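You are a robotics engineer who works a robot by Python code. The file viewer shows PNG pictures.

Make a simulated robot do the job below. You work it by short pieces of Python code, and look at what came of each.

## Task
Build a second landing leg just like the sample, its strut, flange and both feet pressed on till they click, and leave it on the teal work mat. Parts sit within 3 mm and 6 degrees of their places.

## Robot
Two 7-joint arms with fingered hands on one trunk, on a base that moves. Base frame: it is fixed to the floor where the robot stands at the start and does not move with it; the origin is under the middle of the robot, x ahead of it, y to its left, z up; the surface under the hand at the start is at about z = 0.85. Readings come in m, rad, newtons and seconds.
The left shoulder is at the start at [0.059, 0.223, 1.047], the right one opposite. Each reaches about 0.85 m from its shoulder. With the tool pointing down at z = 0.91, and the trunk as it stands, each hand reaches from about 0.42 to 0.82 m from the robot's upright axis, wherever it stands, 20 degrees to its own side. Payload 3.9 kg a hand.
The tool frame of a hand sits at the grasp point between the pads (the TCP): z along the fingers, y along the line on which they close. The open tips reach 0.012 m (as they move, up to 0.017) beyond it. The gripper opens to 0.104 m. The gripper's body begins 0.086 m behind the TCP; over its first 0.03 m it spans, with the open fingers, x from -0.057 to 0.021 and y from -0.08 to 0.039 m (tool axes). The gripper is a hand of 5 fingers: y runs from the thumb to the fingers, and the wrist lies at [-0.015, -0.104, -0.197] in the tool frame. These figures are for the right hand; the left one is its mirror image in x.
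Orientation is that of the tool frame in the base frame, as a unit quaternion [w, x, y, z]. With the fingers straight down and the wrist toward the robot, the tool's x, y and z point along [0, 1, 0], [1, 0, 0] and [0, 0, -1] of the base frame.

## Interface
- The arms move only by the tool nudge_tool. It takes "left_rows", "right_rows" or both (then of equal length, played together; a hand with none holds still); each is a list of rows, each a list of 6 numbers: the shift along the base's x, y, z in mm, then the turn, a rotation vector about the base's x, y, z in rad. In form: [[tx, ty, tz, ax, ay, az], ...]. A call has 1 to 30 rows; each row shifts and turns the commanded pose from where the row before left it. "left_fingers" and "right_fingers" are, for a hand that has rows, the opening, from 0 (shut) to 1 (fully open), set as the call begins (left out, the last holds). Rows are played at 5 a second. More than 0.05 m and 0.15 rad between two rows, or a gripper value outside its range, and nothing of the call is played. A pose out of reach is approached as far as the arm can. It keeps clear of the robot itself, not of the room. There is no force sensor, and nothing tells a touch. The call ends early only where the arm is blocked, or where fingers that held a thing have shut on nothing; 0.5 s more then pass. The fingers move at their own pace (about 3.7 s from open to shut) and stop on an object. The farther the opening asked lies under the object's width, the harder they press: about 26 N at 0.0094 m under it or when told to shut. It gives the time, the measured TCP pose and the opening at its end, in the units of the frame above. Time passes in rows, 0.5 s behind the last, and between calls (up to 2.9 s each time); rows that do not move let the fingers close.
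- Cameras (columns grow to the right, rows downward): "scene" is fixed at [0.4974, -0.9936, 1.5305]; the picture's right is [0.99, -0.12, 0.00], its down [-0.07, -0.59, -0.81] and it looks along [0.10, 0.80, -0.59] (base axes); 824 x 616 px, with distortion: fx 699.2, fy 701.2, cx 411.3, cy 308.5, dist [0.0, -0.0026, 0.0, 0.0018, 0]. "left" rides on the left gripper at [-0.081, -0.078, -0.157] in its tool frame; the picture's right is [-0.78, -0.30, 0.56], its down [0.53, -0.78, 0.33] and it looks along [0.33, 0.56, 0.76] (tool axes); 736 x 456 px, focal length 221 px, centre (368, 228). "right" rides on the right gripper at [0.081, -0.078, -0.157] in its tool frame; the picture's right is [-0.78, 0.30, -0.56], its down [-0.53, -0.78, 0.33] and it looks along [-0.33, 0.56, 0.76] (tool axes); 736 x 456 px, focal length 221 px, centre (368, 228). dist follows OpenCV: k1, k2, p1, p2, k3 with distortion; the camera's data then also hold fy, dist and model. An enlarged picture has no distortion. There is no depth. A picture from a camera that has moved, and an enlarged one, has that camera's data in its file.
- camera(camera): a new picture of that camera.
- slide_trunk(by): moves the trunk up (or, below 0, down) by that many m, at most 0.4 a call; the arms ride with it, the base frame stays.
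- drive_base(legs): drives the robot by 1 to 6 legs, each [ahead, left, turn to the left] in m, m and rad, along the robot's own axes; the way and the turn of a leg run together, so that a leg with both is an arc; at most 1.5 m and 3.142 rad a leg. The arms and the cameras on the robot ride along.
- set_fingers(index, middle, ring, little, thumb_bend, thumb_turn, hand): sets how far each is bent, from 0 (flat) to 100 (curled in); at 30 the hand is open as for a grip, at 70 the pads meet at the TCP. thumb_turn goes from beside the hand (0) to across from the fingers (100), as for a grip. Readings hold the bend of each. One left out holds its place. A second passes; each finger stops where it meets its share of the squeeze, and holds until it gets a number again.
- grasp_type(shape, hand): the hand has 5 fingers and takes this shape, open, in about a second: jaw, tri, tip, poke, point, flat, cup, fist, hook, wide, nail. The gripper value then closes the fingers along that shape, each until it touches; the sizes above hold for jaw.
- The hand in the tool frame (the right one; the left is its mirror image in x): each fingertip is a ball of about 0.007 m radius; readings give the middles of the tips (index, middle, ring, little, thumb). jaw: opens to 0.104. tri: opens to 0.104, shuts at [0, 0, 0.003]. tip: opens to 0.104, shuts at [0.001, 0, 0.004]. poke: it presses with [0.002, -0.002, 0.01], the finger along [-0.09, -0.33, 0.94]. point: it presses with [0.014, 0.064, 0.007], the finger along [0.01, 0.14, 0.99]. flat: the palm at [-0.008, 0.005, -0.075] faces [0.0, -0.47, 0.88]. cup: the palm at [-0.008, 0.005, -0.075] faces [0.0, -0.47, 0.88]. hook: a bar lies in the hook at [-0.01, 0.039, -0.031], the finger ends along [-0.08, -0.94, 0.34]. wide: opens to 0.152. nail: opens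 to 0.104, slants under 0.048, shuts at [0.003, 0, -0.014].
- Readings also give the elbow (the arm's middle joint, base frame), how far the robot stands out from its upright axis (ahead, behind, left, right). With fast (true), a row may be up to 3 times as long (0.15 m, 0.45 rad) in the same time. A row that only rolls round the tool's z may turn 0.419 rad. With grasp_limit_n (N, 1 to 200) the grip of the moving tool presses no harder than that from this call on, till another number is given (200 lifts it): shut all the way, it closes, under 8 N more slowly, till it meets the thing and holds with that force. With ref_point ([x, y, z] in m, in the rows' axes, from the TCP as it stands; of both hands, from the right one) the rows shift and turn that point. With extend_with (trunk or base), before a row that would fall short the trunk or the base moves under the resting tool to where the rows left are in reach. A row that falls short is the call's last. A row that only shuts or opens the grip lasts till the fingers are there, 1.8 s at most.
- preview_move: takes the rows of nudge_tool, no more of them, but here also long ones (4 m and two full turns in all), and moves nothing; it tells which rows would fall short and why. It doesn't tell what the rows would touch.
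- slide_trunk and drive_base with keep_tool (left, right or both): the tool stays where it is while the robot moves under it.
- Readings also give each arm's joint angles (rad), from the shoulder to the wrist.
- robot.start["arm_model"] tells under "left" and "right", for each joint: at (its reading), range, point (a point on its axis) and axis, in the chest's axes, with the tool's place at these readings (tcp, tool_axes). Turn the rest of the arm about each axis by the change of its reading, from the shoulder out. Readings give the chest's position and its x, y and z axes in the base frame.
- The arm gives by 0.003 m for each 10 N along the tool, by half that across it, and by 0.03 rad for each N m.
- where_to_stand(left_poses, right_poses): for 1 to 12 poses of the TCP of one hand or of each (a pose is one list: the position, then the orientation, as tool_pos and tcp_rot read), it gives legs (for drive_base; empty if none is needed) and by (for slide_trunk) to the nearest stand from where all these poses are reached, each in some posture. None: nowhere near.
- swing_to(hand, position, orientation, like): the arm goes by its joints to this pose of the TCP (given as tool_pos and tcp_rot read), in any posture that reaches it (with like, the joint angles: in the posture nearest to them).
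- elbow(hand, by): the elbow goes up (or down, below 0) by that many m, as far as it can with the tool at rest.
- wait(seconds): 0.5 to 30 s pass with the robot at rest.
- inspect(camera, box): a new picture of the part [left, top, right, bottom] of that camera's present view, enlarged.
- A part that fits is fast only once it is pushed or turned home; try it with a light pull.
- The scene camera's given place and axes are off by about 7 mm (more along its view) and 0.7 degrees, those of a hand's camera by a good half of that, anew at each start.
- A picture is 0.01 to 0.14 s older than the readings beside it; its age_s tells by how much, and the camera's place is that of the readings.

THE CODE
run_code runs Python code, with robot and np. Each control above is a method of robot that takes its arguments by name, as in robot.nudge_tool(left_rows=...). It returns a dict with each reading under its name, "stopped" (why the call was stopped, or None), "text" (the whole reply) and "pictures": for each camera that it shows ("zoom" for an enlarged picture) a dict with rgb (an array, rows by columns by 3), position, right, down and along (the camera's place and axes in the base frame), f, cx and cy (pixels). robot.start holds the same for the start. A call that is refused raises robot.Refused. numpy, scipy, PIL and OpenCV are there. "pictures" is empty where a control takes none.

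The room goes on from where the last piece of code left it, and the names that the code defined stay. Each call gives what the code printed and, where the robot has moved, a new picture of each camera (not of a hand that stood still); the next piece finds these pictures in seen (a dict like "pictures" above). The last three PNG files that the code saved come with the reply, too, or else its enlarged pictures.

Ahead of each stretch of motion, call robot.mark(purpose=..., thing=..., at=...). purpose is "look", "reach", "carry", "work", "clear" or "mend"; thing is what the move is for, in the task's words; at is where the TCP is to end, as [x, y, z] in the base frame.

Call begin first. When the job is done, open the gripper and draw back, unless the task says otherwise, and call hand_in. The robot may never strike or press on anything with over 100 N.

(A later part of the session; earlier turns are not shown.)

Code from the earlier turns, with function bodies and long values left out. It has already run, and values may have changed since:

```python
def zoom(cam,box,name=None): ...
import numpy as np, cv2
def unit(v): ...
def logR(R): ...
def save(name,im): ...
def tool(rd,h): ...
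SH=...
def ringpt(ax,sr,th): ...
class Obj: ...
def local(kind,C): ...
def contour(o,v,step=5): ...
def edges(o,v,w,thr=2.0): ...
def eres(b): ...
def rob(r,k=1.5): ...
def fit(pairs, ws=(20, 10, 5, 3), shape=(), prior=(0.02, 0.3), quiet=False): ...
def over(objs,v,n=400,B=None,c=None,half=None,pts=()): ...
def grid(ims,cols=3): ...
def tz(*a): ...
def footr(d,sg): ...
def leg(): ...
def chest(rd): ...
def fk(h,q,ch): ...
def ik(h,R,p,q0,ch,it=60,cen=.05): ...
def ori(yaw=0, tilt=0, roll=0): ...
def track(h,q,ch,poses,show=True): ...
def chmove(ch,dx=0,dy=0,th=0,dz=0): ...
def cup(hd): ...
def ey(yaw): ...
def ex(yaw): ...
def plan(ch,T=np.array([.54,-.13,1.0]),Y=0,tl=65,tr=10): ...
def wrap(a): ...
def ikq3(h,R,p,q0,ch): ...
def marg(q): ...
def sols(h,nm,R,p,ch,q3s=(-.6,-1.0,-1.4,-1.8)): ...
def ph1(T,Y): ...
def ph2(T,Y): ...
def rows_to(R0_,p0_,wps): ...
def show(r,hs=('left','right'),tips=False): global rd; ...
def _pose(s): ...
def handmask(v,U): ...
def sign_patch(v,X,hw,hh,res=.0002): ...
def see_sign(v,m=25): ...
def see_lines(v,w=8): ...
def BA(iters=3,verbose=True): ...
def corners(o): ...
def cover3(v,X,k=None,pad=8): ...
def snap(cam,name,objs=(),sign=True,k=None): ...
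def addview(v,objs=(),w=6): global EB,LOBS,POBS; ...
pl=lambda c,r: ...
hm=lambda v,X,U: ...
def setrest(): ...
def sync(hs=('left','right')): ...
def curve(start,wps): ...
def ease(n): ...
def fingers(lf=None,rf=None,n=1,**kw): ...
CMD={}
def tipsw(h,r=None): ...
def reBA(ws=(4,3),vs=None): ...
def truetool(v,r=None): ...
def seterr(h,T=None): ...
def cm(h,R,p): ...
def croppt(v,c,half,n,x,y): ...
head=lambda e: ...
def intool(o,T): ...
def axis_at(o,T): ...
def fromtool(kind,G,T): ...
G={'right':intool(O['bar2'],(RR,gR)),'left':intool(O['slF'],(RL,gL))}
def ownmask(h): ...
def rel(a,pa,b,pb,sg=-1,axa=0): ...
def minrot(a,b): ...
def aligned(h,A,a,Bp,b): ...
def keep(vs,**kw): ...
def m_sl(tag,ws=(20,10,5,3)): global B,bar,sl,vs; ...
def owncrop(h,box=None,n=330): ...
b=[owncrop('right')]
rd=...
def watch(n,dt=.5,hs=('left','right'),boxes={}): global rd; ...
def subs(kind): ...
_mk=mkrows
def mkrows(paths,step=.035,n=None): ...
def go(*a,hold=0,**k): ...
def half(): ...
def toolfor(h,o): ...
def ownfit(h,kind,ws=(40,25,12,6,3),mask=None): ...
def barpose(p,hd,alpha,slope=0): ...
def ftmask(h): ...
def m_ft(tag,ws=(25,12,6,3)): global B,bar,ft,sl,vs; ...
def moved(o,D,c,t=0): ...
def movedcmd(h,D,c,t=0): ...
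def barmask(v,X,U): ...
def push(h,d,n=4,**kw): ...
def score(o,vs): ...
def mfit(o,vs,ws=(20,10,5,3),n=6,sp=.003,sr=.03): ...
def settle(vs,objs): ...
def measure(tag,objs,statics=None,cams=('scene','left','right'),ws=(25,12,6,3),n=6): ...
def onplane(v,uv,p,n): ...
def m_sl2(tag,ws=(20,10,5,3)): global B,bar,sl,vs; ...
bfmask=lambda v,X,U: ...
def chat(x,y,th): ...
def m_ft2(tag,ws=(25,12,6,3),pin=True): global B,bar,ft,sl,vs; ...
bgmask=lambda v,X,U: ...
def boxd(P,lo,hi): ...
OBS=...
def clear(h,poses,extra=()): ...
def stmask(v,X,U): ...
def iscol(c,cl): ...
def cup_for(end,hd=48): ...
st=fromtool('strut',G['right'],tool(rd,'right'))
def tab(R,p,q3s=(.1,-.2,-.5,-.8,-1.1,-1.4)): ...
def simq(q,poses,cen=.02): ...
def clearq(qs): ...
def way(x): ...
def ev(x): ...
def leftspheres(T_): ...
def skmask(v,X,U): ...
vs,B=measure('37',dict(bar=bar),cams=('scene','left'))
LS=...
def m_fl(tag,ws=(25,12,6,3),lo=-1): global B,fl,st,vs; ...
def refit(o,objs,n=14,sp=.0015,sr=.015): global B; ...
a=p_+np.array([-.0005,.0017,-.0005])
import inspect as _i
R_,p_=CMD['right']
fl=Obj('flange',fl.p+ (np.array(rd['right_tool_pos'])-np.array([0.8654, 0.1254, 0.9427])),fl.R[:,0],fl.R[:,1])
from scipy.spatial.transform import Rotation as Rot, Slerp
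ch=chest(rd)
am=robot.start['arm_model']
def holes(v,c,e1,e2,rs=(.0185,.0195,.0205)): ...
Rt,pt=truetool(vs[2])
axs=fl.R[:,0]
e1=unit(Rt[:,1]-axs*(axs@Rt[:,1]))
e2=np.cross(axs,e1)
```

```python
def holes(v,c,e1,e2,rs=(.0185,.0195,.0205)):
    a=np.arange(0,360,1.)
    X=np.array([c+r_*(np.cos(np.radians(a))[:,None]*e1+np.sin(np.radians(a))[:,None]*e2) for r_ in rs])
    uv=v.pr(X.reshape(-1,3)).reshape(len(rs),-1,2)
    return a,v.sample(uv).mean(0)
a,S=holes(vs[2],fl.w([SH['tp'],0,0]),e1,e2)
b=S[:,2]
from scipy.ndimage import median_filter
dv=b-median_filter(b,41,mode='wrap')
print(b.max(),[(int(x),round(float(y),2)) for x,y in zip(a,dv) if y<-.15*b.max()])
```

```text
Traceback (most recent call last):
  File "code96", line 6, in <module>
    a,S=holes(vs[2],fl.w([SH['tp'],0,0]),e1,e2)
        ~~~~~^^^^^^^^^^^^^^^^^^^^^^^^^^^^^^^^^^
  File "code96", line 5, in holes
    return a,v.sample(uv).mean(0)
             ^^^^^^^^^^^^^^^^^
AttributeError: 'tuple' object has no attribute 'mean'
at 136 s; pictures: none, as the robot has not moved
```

```python
def holes(v,c,e1,e2,rs=(.0185,.0195,.0205)):
    a=np.arange(0,360,1.)
    X=np.array([c+r_*(np.cos(np.radians(a))[:,None]*e1+np.sin(np.radians(a))[:,None]*e2) for r_ in rs])
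    uv=v.pr(X.reshape(-1,3)).reshape(len(rs),-1,2)
    return a,v.sample(uv)[0].mean(0)
a,S=holes(vs[2],fl.w([SH['tp'],0,0]),e1,e2)
b=S[:,2]
from scipy.ndimage import median_filter
dv=b-median_filter(b,41,mode='wrap')
print(b.max(),[(int(x),round(float(y),2)) for x,y in zip(a,dv) if y<-.12*b.max()])
```

```text
119.68229 [(184, -20.3), (185, -39.04), (186, -53.2), (187, -58.65), (188, -58.06), (189, -57.89), (190, -56.61), (191, -54.84), (192, -47.53), (193, -35.78), (194, -18.94), (274, -35.14), (275, -47.29), (276, -50.83), (277, -48.9), (278, -45.8), (279, -41.95), (280, -38.83), (281, -34.6), (282, -25.44)]
at 136 s; pictures: none, as the robot has not moved
```

```python
hd_=np.cos(np.radians(8.5))*e1+np.sin(np.radians(8.5))*e2
st=Obj('strut',st.p,st.R[:,0],hd_);keep(vs,right=st)
rngq=np.array(am['right']['range'])
def strutfor(b,gap): return Obj('strut',b.w([0,SH['Ls']+.020+gap,0]),-b.R[:,1],b.R[:,0])
def simh(h,q,poses):
    qs=[];es=[]
    for R,p in poses:
        q,e_,_=ik(h,R,p,q,ch,cen=0);qs.append(q);es.append(e_)
    return np.array(qs),np.array(es)
qL=np.array(rd['left_joint angles']);qR=np.array(rd['right_joint angles'])
for T_,hd in [((.467,.04,.91),80),((.44,-.085,.925),80),((.44,-.085,.925),75),((.44,-.085,.925),85)]:
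    b_=barpose(np.array(T_),hd,8);TL=toolfor('left',b_)
    b2=barpose(np.array([T_[0],T_[1],.874]),hd,0);TL2=toolfor('left',b2)
    P=_mk({'left':[TL,TL2]},.035,None)
    qs,es=simh('left',qL,P['left'])
    print(T_,hd,'L',len(qs),qs[-1].round(2),np.minimum(qs-rngq[:,0],rngq[:,1]-qs).min(0).round(2),np.max(es).round(4),'elbow',fk('left',qs[-1],ch)[2][3].round(3),'wrist',fk('left',qs[-1],ch)[2][5].round(3))
    try: go(left=[TL,TL2],dry=True)
    except Exception as e: print('dry',e)
print(TL[0].round(3),TL2[0].round(3))
```

```text
(0.467, 0.04, 0.91) 80 L 7 [ 0.75  0.24 -1.86  1.83 -1.09 -1.45  1.75] [1.91 0.64 0.71 0.3  1.77 0.54 1.25] 0.0 elbow [0.219 0.373 0.952] wrist [0.246 0.078 0.888]
7 rows every row is in reach
left fingertips at the last pose, as now bent (base frame): [[0.473, 0.031, 0.887], [0.475, 0.049, 0.888], [0.41, 0.071, 0.911], [0.407, 0.084, 0.912], [0.457, 0.041, 0.859]]
(0.44, -0.085, 0.925) 80 L 10 [ 0.71 -0.14 -1.96  1.58 -1.01 -1.61  1.7 ] [1.86 0.26 0.6  0.3  1.85 0.37 1.3 ] 0.0 elbow [0.241 0.25  0.944] wrist [ 0.219 -0.047  0.888]
10 rows left hand would fall short: row 4, 5, 6, 7, 8, 9, 10 (row 4: the arm would meet the other arm; short by 0.046 m and 0.052 rad; the last pose is in reach with the trunk moved by 0.05 m; with extend_with the robot looks for a place from which the rows are in reach)
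left fingertips at the last pose, as now bent (base frame): [[0.446, -0.094, 0.887], [0.448, -0.076, 0.888], [0.383, -0.054, 0.911], [0.38, -0.041, 0.912], [0.43, -0.084, 0.859]]
(0.44, -0.085, 0.925) 75 L 10 [ 0.73 -0.09 -1.96  1.63 -1.03 -1.52  1.72] [1.89 0.31 0.61 0.3  1.83 0.46 1.29] 0.0 elbow [0.243 0.269 0.946] wrist [ 0.223 -0.027  0.888]
10 rows left hand would fall short: row 4, 5, 6, 7, 8, 9, 10 (row 4: the arm would meet the other arm; short by 0.046 m and 0.052 rad; the last pose is in reach with the trunk moved by 0.05 m; with extend_with the robot looks for a place from which the rows are in reach)
left fingertips at the last pose, as now bent (base frame): [[0.445, -0.094, 0.887], [0.449, -0.077, 0.888], [0.386, -0.049, 0.911], [0.384, -0.036, 0.912], [0.43, -0.083, 0.859]]
(0.44, -0.085, 0.925) 85 L 10 [ 0.69 -0.2  -1.96  1.52 -1.   -1.69  1.68] [1.84 0.2  0.6  0.3  1.86 0.29 1.32] 0.0 elbow [0.238 0.231 0.943] wrist [ 0.216 -0.066  0.888]
10 rows left hand would fall short: row 4, 5, 6, 7, 8, 9, 10 (row 4: the arm would meet the other arm; short by 0.046 m and 0.052 rad; no clear posture reaches the last pose from here; it does with the base -0.071 m ahead and -0.071 to the left and the trunk moved by -0.15; with extend_with the robot looks for a place from which the rows are in reach)
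left fingertips at the last pose, as now bent (base frame): [[0.447, -0.093, 0.887], [0.447, -0.075, 0.888], [0.38, -0.059, 0.911], [0.376, -0.047, 0.912], [0.43, -0.085, 0.859]]
[[ 0.011  0.603  0.798]
 [ 1.    -0.017 -0.001]
 [ 0.013  0.798 -0.603]] [[ 0.01   0.486  0.874]
 [ 1.    -0.007 -0.007]
 [ 0.002  0.874 -0.486]]
at 136 s; pictures: scene
```

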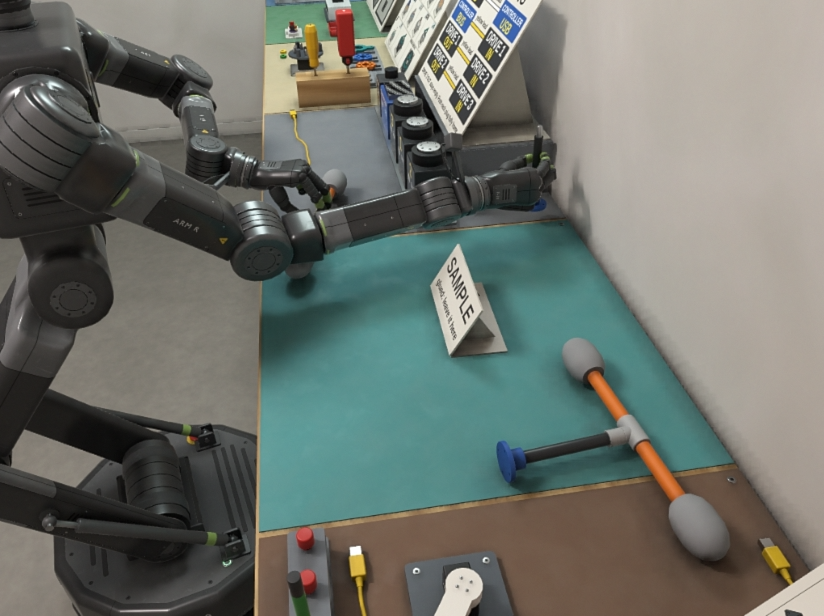

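```python
def strutsph(T):
    s=fromtool('strut',G['right'],T)
    X=[np.r_[s.w([x,0,0]),.009] for x in(.015,-.02,-.06,-.1)]
    X+=[np.r_[s.w([-.133,.022*np.cos(a_),.022*np.sin(a_)]),.005] for a_ in np.arange(8)*np.pi/4]
    return np.array(X)
def evalP(P,verbose=True):
    global LS
    qr,er=simh('right',qR,P['right']);ql,el=simh('left',qL,P['left'])
    out=[]
    for i,(q,TLi,TRi) in enumerate(zip(qr,P['left'],P['right'])):
        LS=leftspheres(TLi);m=clearq([q]);S_=strutsph(TRi)
        ms={k:round(float((boxd(S_[:,:3],*b)-S_[:,3]).min()),3) for k,b in OBS.items()}
        k=min(ms,key=ms.get);k2=min(OBS,key=m.get)
        Pj=fk('right',q,ch)[2]
        out.append((m[k2],m['L'],ms[k]))
        if verbose: print(i,TRi[1].round(3),q.round(2),'elb',Pj[3].round(2),k2,m[k2],'L',m['L'],'strut',k,ms[k],'e',np.round(np.max(er[i]),3))
    return qr,ql,np.min(out,0)
b_=barpose(np.array([.435,-.08,.96]),80,8);TL=toolfor('left',b_);TR=toolfor('right',strutfor(b_,.015))
R0,p0=CMD['right']
sl=Slerp([0,1],Rot.from_matrix([R0,TR[0]]))
print('turn',np.degrees(np.linalg.norm(logR(TR[0]@R0.T))),TR[1])
W=[(sl(.1).as_matrix(),np.array([.815,.075,1.04])),(sl(.45).as_matrix(),np.array([.69,-.02,1.05])),(sl(.85).as_matrix(),np.array([.575,-.09,1.0])),TR]
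PR=_mk({'right':W},.035,24)['right']
PL=_mk({'left':[(Slerp([0,1],Rot.from_matrix([CMD['left'][0],TL[0]]))(.4).as_matrix(),CMD['left'][1]*.6+TL[1]*.4+[0,0,.008]),TL]},.035,12)['left']
P={'left':[CMD['left']]*(len(PR)-len(PL))+PL,'right':PR}
qr,ql,m=evalP(P);print(m,ql[-1].round(2))
```

```text
turn 126.42639235903476 [ 0.5457 -0.0969  0.9517]
0 [0.853 0.115 0.995] [ 0.74 -0.15  0.16  0.97  0.56 -0.12  0.74] elb [ 0.36 -0.06  0.97] sign 0.024 L 0.032 strut table 0.047 e 0.0
1 [0.84  0.101 1.016] [ 0.7  -0.13  0.16  1.12  0.55 -0.25  0.73] elb [ 0.35 -0.07  0.96] sign 0.023 L 0.035 strut wall 0.065 e 0.0
2 [0.824 0.084 1.035] [ 0.66 -0.07  0.13  1.27  0.58 -0.38  0.73] elb [ 0.35 -0.09  0.95] sign 0.034 L 0.045 strut wall 0.078 e 0.0
3 [0.808 0.069 1.041] [ 0.61  0.02  0.07  1.36  0.68 -0.45  0.7 ] elb [ 0.35 -0.12  0.94] table 0.025 L 0.066 strut table 0.09 e 0.0
4 [0.792 0.055 1.044] [ 0.58  0.13  0.01  1.43  0.8  -0.49  0.65] elb [ 0.35 -0.16  0.93] table 0.021 L 0.095 strut table 0.092 e 0.0
5 [0.775 0.041 1.046] [ 0.55  0.24 -0.04  1.48  0.94 -0.53  0.58] elb [ 0.35 -0.2   0.93] table 0.022 L 0.126 strut sign 0.089 e 0.0
6 [0.758 0.028 1.047] [ 0.53  0.34 -0.07  1.53  1.07 -0.57  0.5 ] elb [ 0.34 -0.23  0.94] table 0.026 L 0.155 strut sign 0.07 e 0.0
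7 [0.741 0.016 1.048] [ 0.51  0.42 -0.08  1.57  1.19 -0.61  0.41] elb [ 0.34 -0.25  0.94] table 0.032 L 0.18 strut sign 0.054 e 0.0
8 [0.725 0.004 1.049] [ 0.5   0.49 -0.09  1.6   1.31 -0.66  0.31] elb [ 0.34 -0.28  0.95] table 0.039 L 0.201 strut sign 0.039 e 0.0
9 [ 0.708 -0.007  1.05 ] [ 0.48  0.55 -0.08  1.63  1.4  -0.73  0.21] elb [ 0.34 -0.3   0.96] table 0.047 L 0.22 strut sign 0.029 e 0.0
10 [ 0.693 -0.018  1.05 ] [ 0.48  0.6  -0.07  1.65  1.48 -0.8   0.13] elb [ 0.34 -0.31  0.96] table 0.054 L 0.237 strut sign 0.025 e 0.0
11 [ 0.679 -0.028  1.049] [ 0.47  0.65 -0.06  1.66  1.55 -0.87  0.05] elb [ 0.33 -0.32  0.97] table 0.061 L 0.244 strut sign 0.025 e 0.0
12 [ 0.664 -0.038  1.047] [ 0.47  0.69 -0.06  1.67  1.6  -0.94 -0.03] elb [ 0.33 -0.33  0.98] table 0.068 L 0.235 strut sign 0.026 e 0.0
13 [ 0.65  -0.048  1.043] [ 0.46  0.73 -0.05  1.68  1.65 -1.01 -0.11] elb [ 0.33 -0.35  0.98] table 0.075 L 0.22 strut sign 0.026 e 0.0
14 [ 0.636 -0.057  1.038] [ 0.46  0.76 -0.04  1.69  1.68 -1.07 -0.18] elb [ 0.33 -0.35  0.99] sign 0.079 L 0.203 strut sign 0.024 e 0.0
15 [ 0.622 -0.066  1.032] [ 0.45  0.79 -0.05  1.7   1.71 -1.14 -0.24] elb [ 0.33 -0.36  1.  ] sign 0.081 L 0.186 strut sign 0.022 e 0.0
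16 [ 0.609 -0.074  1.025] [ 0.45  0.82 -0.05  1.71  1.73 -1.19 -0.31] elb [ 0.33 -0.37  1.  ] sign 0.082 L 0.169 strut sign 0.019 e 0.0
17 [ 0.597 -0.081  1.017] [ 0.45  0.85 -0.06  1.72  1.74 -1.25 -0.37] elb [ 0.32 -0.38  1.01] sign 0.082 L 0.153 strut sign 0.015 e 0.0
18 [ 0.585 -0.086  1.008] [ 0.45  0.87 -0.08  1.74  1.74 -1.29 -0.42] elb [ 0.32 -0.38  1.01] sign 0.076 L 0.138 strut sign 0.01 e 0.0
19 [ 0.574 -0.09   0.999] [ 0.45  0.89 -0.1   1.76  1.73 -1.34 -0.47] elb [ 0.32 -0.38  1.02] sign 0.072 L 0.123 strut sign 0.007 e 0.0
20 [ 0.564 -0.093  0.988] [ 0.46  0.9  -0.13  1.78  1.71 -1.37 -0.53] elb [ 0.32 -0.39  1.02] sign 0.066 L 0.106 strut sign 0.007 e 0.0
21 [ 0.556 -0.095  0.972] [ 0.46  0.91 -0.17  1.8   1.69 -1.4  -0.58] elb [ 0.32 -0.39  1.02] sign 0.06 L 0.091 strut sign 0.008 e 0.0
22 [ 0.549 -0.097  0.959] [ 0.46  0.91 -0.2   1.81  1.66 -1.42 -0.63] elb [ 0.32 -0.39  1.02] sign 0.056 L 0.085 strut sign 0.01 e 0.0
23 [ 0.546 -0.097  0.952] [ 0.46  0.91 -0.22  1.82  1.64 -1.43 -0.65] elb [ 0.32 -0.39  1.02] sign 0.055 L 0.076 strut sign 0.012 e 0.0
[0.021 0.032 0.007] [ 0.8  -0.15 -1.78  1.89 -0.78 -1.68  1.38]
at 136 s; pictures: none, as the robot has not moved
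```

```python
def playP(P,**kw):
    global mkrows
    old=mkrows;mkrows=lambda *a,**k:P
    try: return go(**{h:[w[-1]] for h,w in P.items()},**kw)
    finally: mkrows=old
b_=barpose(np.array([.435,-.07,.99]),80,9);TL=toolfor('left',b_);TR=toolfor('right',strutfor(b_,.015))
sl=Slerp([0,1],Rot.from_matrix([R0,TR[0]]))
PL=_mk({'left':[(Slerp([0,1],Rot.from_matrix([CMD['left'][0],TL[0]]))(.4).as_matrix(),CMD['left'][1]*.6+TL[1]*.4+[0,0,.008]),TL]},.035,14)['left']
for s1,p1 in [(.1,(.815,.075,1.05)),(.15,(.82,.06,1.05)),(.15,(.83,.05,1.05)),(.2,(.82,.05,1.06)),(.12,(.83,.07,1.055))]:
    W=[(sl(s1).as_matrix(),np.array(p1)),(sl(.55).as_matrix(),np.array([.69,-.03,1.08])),(sl(.88).as_matrix(),np.array([.58,-.078,1.025])),TR]
    PR=_mk({'right':W},.035,24)['right']
    P={'left':[CMD['left']]*8+PL+[PL[-1]]*2,'right':PR}
    qr,ql,m=evalP(P,False);print(s1,p1,m,qr[-1].round(2),ql[-1].round(2))
W[0]=(sl(.15).as_matrix(),np.array([.82,.06,1.055]));P['right']=_mk({'right':W},.035,24)['right']
evalP(P)
playP(P,dry=True)
```

```text
0.1 (0.815, 0.075, 1.05) [0.025 0.032 0.018] [ 0.53  0.86 -0.19  1.83  1.62 -1.52 -0.56] [ 0.87 -0.15 -1.74  1.98 -0.71 -1.73  1.32]
0.15 (0.82, 0.06, 1.05) [0.019 0.034 0.018] [ 0.56  0.94 -0.29  1.83  1.69 -1.43 -0.57] [ 0.87 -0.15 -1.74  1.98 -0.71 -1.73  1.32]
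0.15 (0.83, 0.05, 1.05) [0.016 0.035 0.018] [ 0.58  0.96 -0.32  1.83  1.71 -1.4  -0.58] [ 0.87 -0.15 -1.74  1.98 -0.71 -1.73  1.32]
0.2 (0.82, 0.05, 1.06) [0.018 0.035 0.018] [ 0.58  0.97 -0.33  1.83  1.71 -1.39 -0.58] [ 0.87 -0.15 -1.74  1.98 -0.71 -1.73  1.32]
0.12 (0.83, 0.07, 1.055) [0.024 0.034 0.018] [ 0.55  0.9  -0.24  1.83  1.66 -1.47 -0.57] [ 0.87 -0.15 -1.74  1.98 -0.71 -1.73  1.32]
0 [0.855 0.114 0.995] [ 0.75 -0.14  0.14  0.96  0.58 -0.12  0.74] elb [ 0.36 -0.07  0.97] sign 0.023 L 0.034 strut table 0.047 e 0.0
1 [0.846 0.098 1.016] [ 0.72 -0.08  0.11  1.09  0.59 -0.24  0.74] elb [ 0.36 -0.09  0.96] sign 0.021 L 0.041 strut wall 0.058 e 0.0
2 [0.835 0.079 1.039] [ 0.69  0.01  0.05  1.21  0.66 -0.36  0.74] elb [ 0.37 -0.12  0.95] sign 0.036 L 0.058 strut wall 0.066 e 0.0
3 [0.823 0.063 1.053] [ 0.67  0.12 -0.01  1.29  0.77 -0.43  0.71] elb [ 0.37 -0.15  0.95] table 0.039 L 0.085 strut wall 0.075 e 0.0
4 [0.81  0.05  1.059] [ 0.66  0.23 -0.07  1.34  0.91 -0.47  0.64] elb [ 0.37 -0.18  0.95] table 0.041 L 0.115 strut wall 0.084 e 0.0
5 [0.796 0.038 1.064] [ 0.65  0.32 -0.12  1.39  1.05 -0.51  0.56] elb [ 0.37 -0.21  0.96] table 0.046 L 0.144 strut wall 0.093 e 0.0
6 [0.782 0.026 1.068] [ 0.65  0.41 -0.15  1.42  1.18 -0.56  0.46] elb [ 0.37 -0.24  0.96] table 0.052 L 0.17 strut sign 0.097 e 0.0
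7 [0.768 0.016 1.072] [ 0.64  0.47 -0.16  1.45  1.29 -0.62  0.36] elb [ 0.37 -0.26  0.97] table 0.059 L 0.192 strut sign 0.084 e 0.0
8 [0.753 0.006 1.075] [ 0.64  0.53 -0.16  1.48  1.38 -0.69  0.27] elb [ 0.37 -0.28  0.98] table 0.065 L 0.202 strut sign 0.075 e 0.0
9 [ 0.738 -0.004  1.077] [ 0.64  0.58 -0.16  1.5   1.46 -0.76  0.19] elb [ 0.37 -0.29  0.98] table 0.072 L 0.202 strut sign 0.069 e 0.0
10 [ 0.722 -0.012  1.079] [ 0.64  0.62 -0.15  1.52  1.52 -0.83  0.11] elb [ 0.37 -0.3   0.99] table 0.078 L 0.196 strut sign 0.065 e 0.0
11 [ 0.707 -0.021  1.08 ] [ 0.64  0.66 -0.15  1.54  1.57 -0.91  0.05] elb [ 0.37 -0.31  1.  ] table 0.085 L 0.189 strut sign 0.062 e 0.0
12 [ 0.692 -0.029  1.08 ] [ 0.65  0.69 -0.15  1.55  1.61 -0.98 -0.02] elb [ 0.37 -0.32  1.  ] table 0.092 L 0.181 strut sign 0.062 e 0.0
13 [ 0.677 -0.037  1.079] [ 0.66  0.73 -0.15  1.57  1.65 -1.05 -0.08] elb [ 0.37 -0.33  1.01] table 0.098 L 0.172 strut sign 0.062 e 0.0
14 [ 0.662 -0.044  1.075] [ 0.66  0.76 -0.15  1.59  1.68 -1.12 -0.13] elb [ 0.37 -0.34  1.02] table 0.104 L 0.162 strut sign 0.062 e 0.0
15 [ 0.647 -0.052  1.069] [ 0.65  0.78 -0.15  1.61  1.7  -1.18 -0.19] elb [ 0.36 -0.35  1.02] table 0.108 L 0.151 strut sign 0.059 e 0.0
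16 [ 0.632 -0.058  1.061] [ 0.64  0.81 -0.16  1.63  1.72 -1.23 -0.25] elb [ 0.36 -0.36  1.02] sign 0.112 L 0.14 strut sign 0.055 e 0.0
17 [ 0.616 -0.065  1.052] [ 0.63  0.84 -0.17  1.65  1.73 -1.28 -0.3 ] elb [ 0.36 -0.36  1.03] sign 0.11 L 0.128 strut sign 0.049 e 0.0
18 [ 0.602 -0.071  1.042] [ 0.62  0.86 -0.18  1.68  1.74 -1.33 -0.36] elb [ 0.35 -0.37  1.03] sign 0.108 L 0.116 strut sign 0.043 e 0.0
19 [ 0.587 -0.076  1.031] [ 0.61  0.88 -0.19  1.72  1.74 -1.37 -0.41] elb [ 0.35 -0.37  1.03] sign 0.1 L 0.099 strut sign 0.036 e 0.0
20 [ 0.574 -0.08   1.019] [ 0.6   0.9  -0.21  1.75  1.73 -1.4  -0.45] elb [ 0.35 -0.38  1.03] sign 0.092 L 0.086 strut sign 0.028 e 0.0
21 [ 0.561 -0.083  1.003] [ 0.58  0.91 -0.23  1.78  1.71 -1.43 -0.51] elb [ 0.34 -0.38  1.03] sign 0.082 L 0.078 strut sign 0.02 e 0.0
22 [ 0.55  -0.086  0.988] [ 0.56  0.92 -0.25  1.81  1.69 -1.44 -0.55] elb [ 0.34 -0.38  1.03] sign 0.075 L 0.076 strut sign 0.018 e 0.0
23 [ 0.546 -0.087  0.98 ] [ 0.55  0.92 -0.27  1.83  1.67 -1.45 -0.57] elb [ 0.34 -0.39  1.03] sign 0.073 L 0.073 strut sign 0.018 e 0.0
24 rows every row is in reach
left fingertips at the last pose, as now bent (base frame): [[0.443, -0.079, 1.002], [0.445, -0.062, 1.003], [0.384, -0.04, 1.036], [0.382, -0.027, 1.038], [0.423, -0.069, 0.977]]
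right fingertips at the last pose, as now bent (base frame): [[0.538, -0.077, 0.978], [0.554, -0.081, 0.975], [0.577, -0.107, 1.039], [0.589, -0.112, 1.041], [0.542, -0.104, 0.973]]
at 136 s; pictures: scene
```

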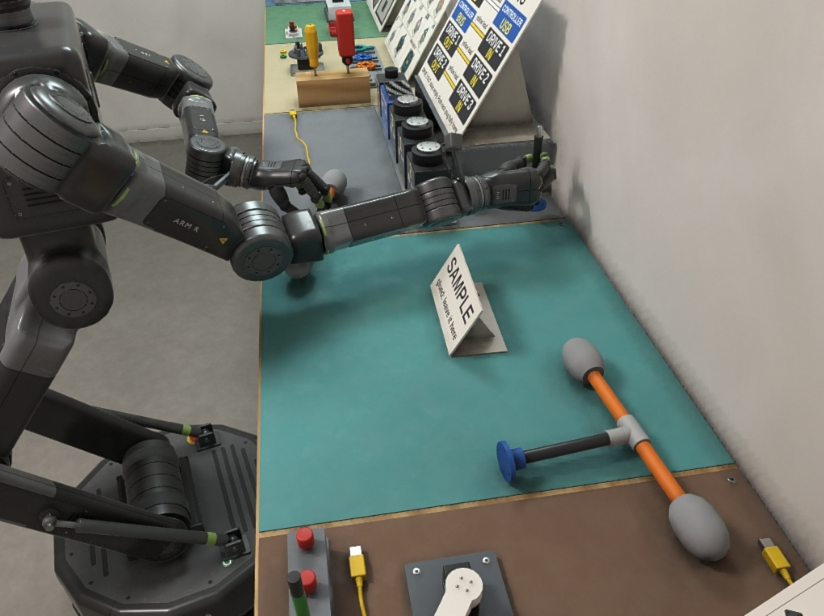

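```python
robot.mark(purpose='carry',thing='strut with flange to the tee of the crossbar',at=TR[1].tolist())
r=playP(P,tips=True)
def m_st(tag,ws=(25,12,6,3)):
    global st,sk,fl,vs,B
    st=fromtool('strut',G['right'],tool(rd,'right'));st.mask=lambda v,X,U:(X[:,0]>-.108)&stmask(v,X,U)
    sk=fromtool('skid',G['left'],tool(rd,'left'));sk.mask=skmask
    vs,B=measure(tag,dict(st=st,sk=sk),ws=ws)
    rep_st()
def rep_st():
    rel(sk,[0,SH['Ls'],0],st,[.02,0,0],-1,1);print('strut',axis_at(st,truetool(vs[2])));print('skid',[x.round(4) for x in intool(sk,truetool(vs[1]))])
    c=sk.w([0,.04,0])
    save('o.png',grid([over([st,sk],v,500,c=c,half=.045) for v in vs]+[over([st,sk],v,500) for v in vs]))
m_st('43')
```

```text
t 141.8 stopped None base [0.0785, 0.0373, 0.278] chest [0.0579, 0.0299, 1.1964]
left [0.4364, -0.0695, 0.9979] [0.32, 0.669, 0.6, 0.299] w 0.0131 tri [69.0, 68.0, 100.0, 100.0, 55.0, 100.0] q [0.726, -0.126, -1.656, 1.99, -0.806, -1.627, 1.204] elbow [0.2482, 0.257, 0.948]
   tips [[-0.0092, 0.0069, 0.0041], [0.0089, 0.0075, 0.0038], [0.0252, -0.0042, -0.0664], [0.0363, -0.0048, -0.0707], [0.0003, -0.0262, 0.0036]]
right [0.5459, -0.0877, 0.9795] [-0.067, 0.081, 0.991, 0.082] w 0.0034 tri [68.0, 69.0, 100.0, 100.0, 69.0, 100.0] q [0.637, 1.031, -0.431, 1.831, 1.765, -1.328, -0.581] elbow [0.3418, -0.4035, 1.0633]
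   tips [[0.0093, 0.009, 0.0042], [-0.009, 0.0084, 0.004], [-0.0251, -0.0035, -0.0646], [-0.0373, -0.006, -0.0699], [0.0014, -0.0164, 0.0039]]
left joints allow a turn about the tool's z of : [2.793, 0.0]
right joints allow a turn about the tool's z of : [3.142, -2.618]
    left meas-cmd mm [ 0.8 -1.2 -2. ] deg [ 0.1  -0.05 -0.15]
    right meas-cmd mm [ 0.3 -0.9 -0.2] deg [0.16 0.04 0.18]
left d [-0.1 -0.1 -0.   0.1  0.   0.3] sign 3
right d [ 0.7  0.4  0.2 -0.8  1.  -0.7] sign 2
strut p=[ 0.5037 -0.083   0.9808] ex=[-0.9649  0.1815  0.1899] (head 169.34 el 10.95) ey=[ 0.1836  0.983  -0.0069] [('scene', 84, 0.28), ('left', 23, 0.66), ('right', 110, 0.37)]
skid p=[ 0.4331 -0.07    0.988 ] ex=[0.1808 0.9834 0.0146] (head 79.58 el 0.84) ey=[ 0.971  -0.1762 -0.1616] [('scene', 74, 0.57), ('left', 344, 1.05), ('right', 434, 0.47)]
offset in first frame mm [ 0.03 16.24 -5.  ] axis [-0.0068  0.9996  0.0286] angle 1.69
strut ('axis crosses x=0 at', array([ 0. , -4.1,  6.5]), 's', np.float64(-43.3), 'dir', array([ 0.9984,  0.0397, -0.0403]))
skid [array([[ 0.9967, -0.0801,  0.0113],
       [ 0.0485,  0.48  , -0.8759],
       [ 0.0647,  0.8736,  0.4823]]), array([-0.0011, -0.0098,  0.0036])]
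at 142 s; pictures: scene, right, left, o.png
```

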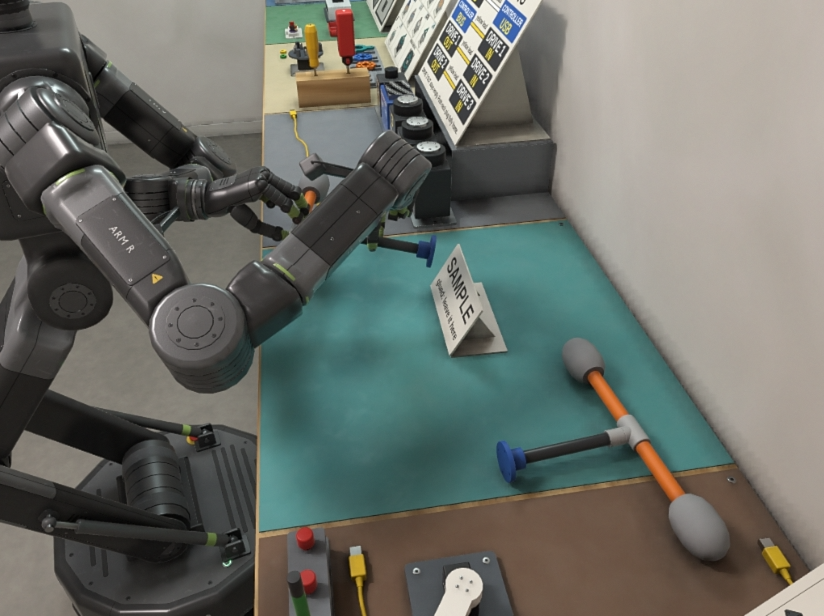

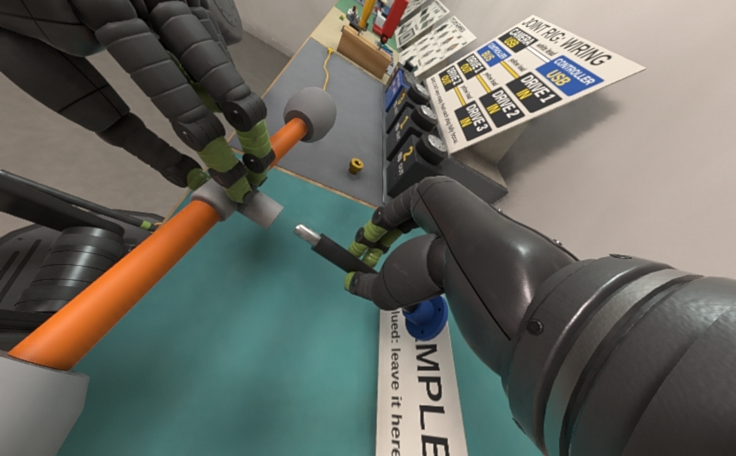

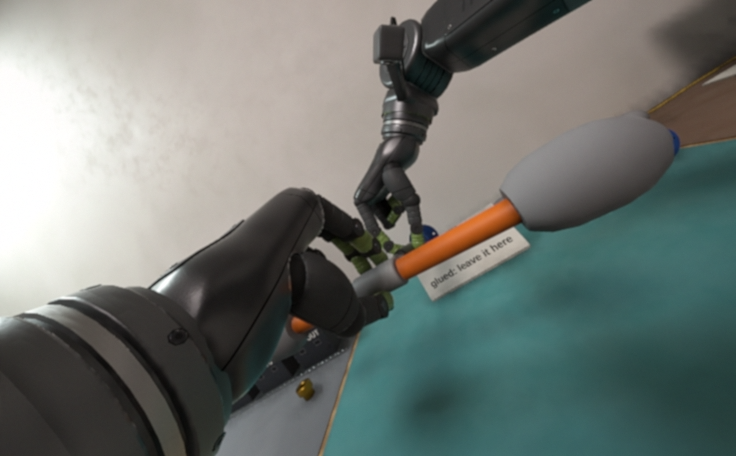

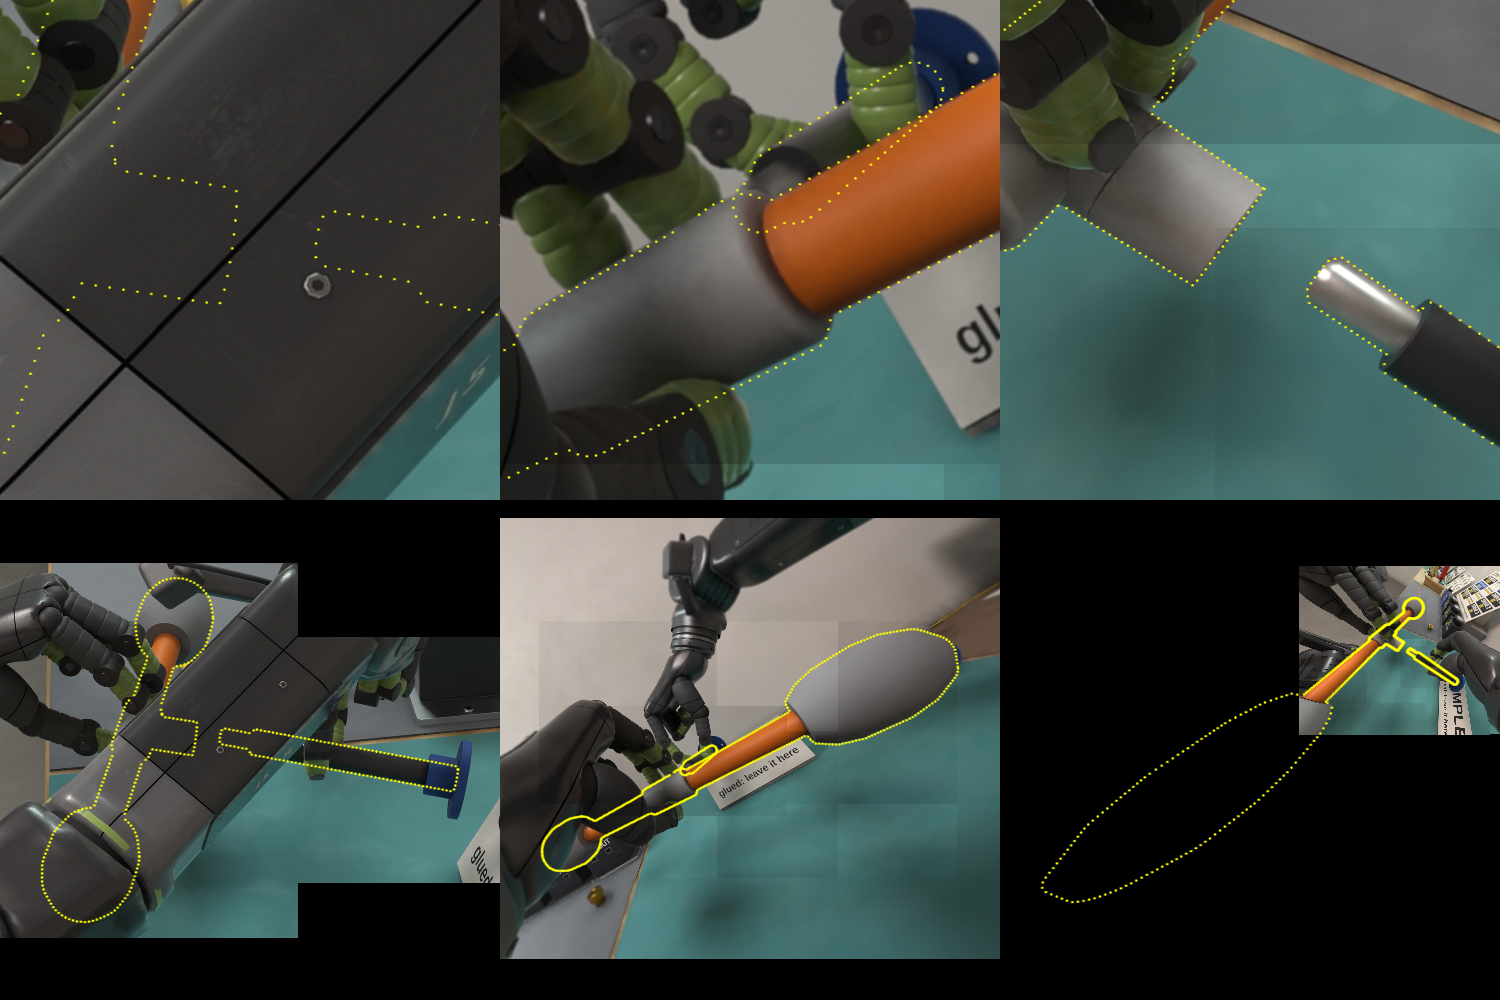

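```python
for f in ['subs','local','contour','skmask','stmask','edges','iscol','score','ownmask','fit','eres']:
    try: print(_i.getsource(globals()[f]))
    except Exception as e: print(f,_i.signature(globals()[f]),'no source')
print(subs('strut'));print(subs('flange'));print(subs('tee'))
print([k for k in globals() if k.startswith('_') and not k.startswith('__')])
```

```text
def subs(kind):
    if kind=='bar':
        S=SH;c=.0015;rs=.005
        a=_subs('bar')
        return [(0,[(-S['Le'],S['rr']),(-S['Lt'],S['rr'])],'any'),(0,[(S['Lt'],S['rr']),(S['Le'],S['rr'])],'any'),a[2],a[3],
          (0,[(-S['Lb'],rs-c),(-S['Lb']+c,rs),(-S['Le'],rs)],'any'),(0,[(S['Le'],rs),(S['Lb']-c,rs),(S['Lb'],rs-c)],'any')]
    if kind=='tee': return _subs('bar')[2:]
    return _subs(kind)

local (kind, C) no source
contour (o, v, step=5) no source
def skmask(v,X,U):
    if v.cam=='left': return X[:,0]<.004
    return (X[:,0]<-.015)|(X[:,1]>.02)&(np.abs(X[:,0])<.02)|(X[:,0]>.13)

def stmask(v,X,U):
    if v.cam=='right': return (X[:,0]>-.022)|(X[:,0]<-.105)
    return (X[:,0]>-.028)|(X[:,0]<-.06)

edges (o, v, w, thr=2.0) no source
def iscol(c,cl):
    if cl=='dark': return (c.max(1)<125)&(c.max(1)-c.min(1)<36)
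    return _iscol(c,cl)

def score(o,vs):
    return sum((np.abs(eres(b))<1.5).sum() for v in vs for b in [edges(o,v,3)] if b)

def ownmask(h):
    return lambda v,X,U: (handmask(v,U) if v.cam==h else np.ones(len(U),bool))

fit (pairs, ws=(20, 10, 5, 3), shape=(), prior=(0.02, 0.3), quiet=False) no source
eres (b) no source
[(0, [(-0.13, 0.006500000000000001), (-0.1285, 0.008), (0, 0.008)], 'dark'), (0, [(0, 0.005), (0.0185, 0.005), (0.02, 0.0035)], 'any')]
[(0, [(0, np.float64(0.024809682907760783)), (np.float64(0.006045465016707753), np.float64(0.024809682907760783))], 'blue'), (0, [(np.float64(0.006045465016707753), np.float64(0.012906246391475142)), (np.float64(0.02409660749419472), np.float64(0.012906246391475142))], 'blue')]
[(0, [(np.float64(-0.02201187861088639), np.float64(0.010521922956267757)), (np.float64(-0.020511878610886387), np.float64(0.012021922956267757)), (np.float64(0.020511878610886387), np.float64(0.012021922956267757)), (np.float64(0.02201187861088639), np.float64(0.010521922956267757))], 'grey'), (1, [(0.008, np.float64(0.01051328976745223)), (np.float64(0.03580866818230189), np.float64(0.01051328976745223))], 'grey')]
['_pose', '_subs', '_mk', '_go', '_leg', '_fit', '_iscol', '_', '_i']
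at 142 s; pictures: none, as the robot has not moved
```

```python
SH['dB']=.1358
_subs2=subs
def subs(kind):
    if kind=='sf':
        a=_subs2('strut');f=_subs2('flange')
        return [(0,[(-SH['dB']+SH['Hh'],.008),(0,.008)],'dark'),a[1]]+[(ax,[(s-SH['dB'],r) for s,r in pr_],c) for ax,pr_,c in f]
    return _subs2(kind)
def occl(v,Xw,caps):
    C=v.pose()[1] if callable(v.pose) else v.pose[1]
    D=Xw-C;L_=np.linalg.norm(D,axis=1);D=D/L_[:,None];hid=np.zeros(len(Xw),bool)
    for a_,b_,r_ in caps:
        for t in np.linspace(0,1,15):
            c=a_*(1-t)+b_*t;s=D@(c-C);d=np.linalg.norm(C+D*s[:,None]-c,axis=1);hid|=(d<r_)&(s<L_)
    return hid
print(type(vs[0].pose), vs[0].pose() if callable(vs[0].pose) else vs[0].pose)
try: print([ (s[0],np.round(s[1],4).tolist(),s[2]) for s in subs('skid')])
except Exception as e: print(e)
```

```text
<class 'method'> (array([[ 0.9918, -0.0879,  0.0924],
       [-0.1267, -0.5956,  0.7932],
       [-0.0147, -0.7985, -0.6019]]), array([ 0.4948, -1.0034,  1.5298]))
[(0, [[-0.022, 0.0105], [-0.0205, 0.012], [0.0205, 0.012], [0.022, 0.0105]], 'grey'), (1, [[0.008, 0.0105], [0.0358, 0.0105]], 'grey'), (0, [[0.0234, 0.009], [0.1098, 0.009]], 'orange'), (0, [[-0.1098, 0.009], [-0.0234, 0.009]], 'orange'), (0, [[0.1102, 0.0161], [0.1195, 0.0223], [0.1313, 0.0252], [0.1521, 0.0251], [0.1635, 0.0226], [0.1736, 0.017], [0.18, 0.0082]], 'grey'), (0, [[-0.1102, 0.0161], [-0.1195, 0.0223], [-0.1313, 0.0252], [-0.1521, 0.0251], [-0.1635, 0.0226], [-0.1736, 0.017], [-0.18, 0.0082]], 'grey')]
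at 142 s; pictures: none, as the robot has not moved
```

```python
def caps_now():
    out=[]
    for h in('left','right'):
        R,p,Pj,_=fk(h,np.array(rd[h+'_joint angles']),chest(rd));R,p=tool(rd,h);sg=1 if h=='right' else -1
        w=lambda a:p+R@(np.array(a)*[sg,1,1])
        out+=[(Pj[3],Pj[5],.05),(Pj[3],Pj[3],.075),(w([-.015,-.104,-.197]),w([-.015,-.01,-.09]),.045),(w([.081,-.078,-.157]),w([.03,-.1,-.19]),.024)]
    return out
def mk_masks(st,sk):
    cp=caps_now()
    def ms(v,X,U):
        if v.cam=='scene': return ~occl(v,X@st.R.T+st.p,cp)&((X[:,0]>-.028)|(X[:,0]<-.075))
        if v.cam=='right': return (X[:,0]>-.024)|((X[:,0]<-.125)&handmask(v,U))
        return ~occl(v,X@st.R.T+st.p,[(sk.w([-.11,0,0]),sk.w([-.022,0,0]),.0105),(sk.w([-.022,0,0]),sk.w([.022,0,0]),.0135),(sk.w([0,0,0]),sk.w([0,.032,0]),.011)])&((X[:,0]>-.02)|(X[:,0]<-.125))
    def mk(v,X,U):
        m=skmask(v,X,U)&~((np.abs(X[:,0])>.0225)&(np.abs(X[:,0])<.1101))
        if v.cam=='scene': m&=~occl(v,X@sk.R.T+sk.p,cp)
        if v.cam=='right': m&=X[:,0]>-.125
        return m
    st.mask,sk.mask=ms,mk
st.kind='sf';mk_masks(st,sk)
for i in range(2):
    refit(st,[st,sk],n=6);refit(sk,[st,sk],n=6)
def rep_st():
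    rel(sk,[0,SH['Ls'],0],st,[.02,0,0],-1,1);print('strut',axis_at(st,truetool(vs[2])));print('skid',[x.round(4) for x in intool(sk,truetool(vs[1]))])
    c=sk.w([0,.03,0])
    save('o.png',grid([over([st,sk],vs[0],600,B=B,c=st.w([-.09,0,0]),half=.06),over([st,sk],vs[1],600,B=B,c=st.w([-.02,0,0]),half=.05),over([st,sk],vs[2],600,B=B,c=c,half=.05),
       over([st,sk],vs[0],600,B=B,c=sk.w([.14,0,0]),half=.05),over([st,sk],vs[2],600,B=B,c=sk.w([.14,0,0]),half=.04),over([st,sk],vs[2],600,B=B,c=st.w([-.13,0,0]),half=.04)]))
rep_st()
```

```text
left d [-0.3 -0.1 -0.3  0.1  0.  -0. ] sign 3
right d [ 0.8  0.4  0.1 -0.6  1.  -0.3] sign 2
sf p=[ 0.5034 -0.0829  0.9809] ex=[-0.9647  0.176   0.196 ] (head 169.66 el 11.30) ey=[0.2034 0.9704 0.13  ] [('scene', 156, 0.17), ('left', 46, 0.32), ('right', 197, 0.35)]
skid p=[ 0.4331 -0.0702  0.9884] ex=[0.1807 0.9834 0.0156] (head 79.59 el 0.90) ey=[ 0.9707 -0.1758 -0.164 ] [('scene', 8, 1.43), ('left', 171, 0.57), ('right', 228, 0.41)]
left d [-0.4 -0.  -0.2  0.1  0.2 -0. ] sign 3
right d [ 0.7  0.4  0.  -0.5  0.9 -0.5] sign 2
sf p=[ 0.5033 -0.0829  0.9809] ex=[-0.9648  0.1751  0.1963] (head 169.71 el 11.32) ey=[0.2022 0.971  0.1275] [('scene', 156, 0.19), ('left', 44, 0.31), ('right', 196, 0.35)]
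skid p=[ 0.4334 -0.0703  0.9884] ex=[0.1785 0.9838 0.0155] (head 79.72 el 0.89) ey=[ 0.9702 -0.1734 -0.1695] [('scene', 8, 1.53), ('left', 256, 1.0), ('right', 204, 0.37)]
left d [-0.4 -0.  -0.3  0.2  0.1  0. ] sign 3
right d [ 0.7  0.4  0.1 -0.5  0.9 -0.5] sign 2
sf p=[ 0.5033 -0.083   0.981 ] ex=[-0.9647  0.1749  0.1968] (head 169.72 el 11.35) ey=[ 0.1752  0.9844 -0.0159] [('scene', 156, 0.24), ('left', 45, 0.38), ('right', 196, 0.38)]
skid p=[ 0.4333 -0.0704  0.9885] ex=[0.179  0.9837 0.0154] (head 79.69 el 0.88) ey=[ 0.9708 -0.1741 -0.1651] [('scene', 7, 1.37), ('left', 253, 1.01), ('right', 217, 0.35)]
left d [-0.4 -0.1 -0.4  0.1  0.1  0. ] sign 3
right d [ 0.7  0.5  0.1 -0.5  1.  -0.5] sign 2
sf p=[ 0.5033 -0.083   0.981 ] ex=[-0.9647  0.1748  0.1968] (head 169.73 el 11.35) ey=[ 0.1752  0.9844 -0.0157] [('scene', 156, 0.23), ('left', 45, 0.36), ('right', 195, 0.38)]
skid p=[ 0.4333 -0.0704  0.9885] ex=[0.1793 0.9837 0.0152] (head 79.67 el 0.87) ey=[ 0.9707 -0.1744 -0.165 ] [('scene', 7, 1.28), ('left', 255, 1.08), ('right', 225, 0.35)]
offset in first frame mm [ 0.06 15.62 -5.03] axis [-0.0019  0.9995  0.0323] angle 1.86
strut ('axis crosses x=0 at', array([ 0. , -3.9,  6.7]), 's', np.float64(-43.7), 'dir', array([ 0.9983,  0.0343, -0.0479]))
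skid [array([[ 0.9969, -0.0783,  0.0121],
       [ 0.0482,  0.477 , -0.8776],
       [ 0.063 ,  0.8754,  0.4792]]), array([-0.0014, -0.0092,  0.004 ])]
at 142 s; pictures: o.png
```

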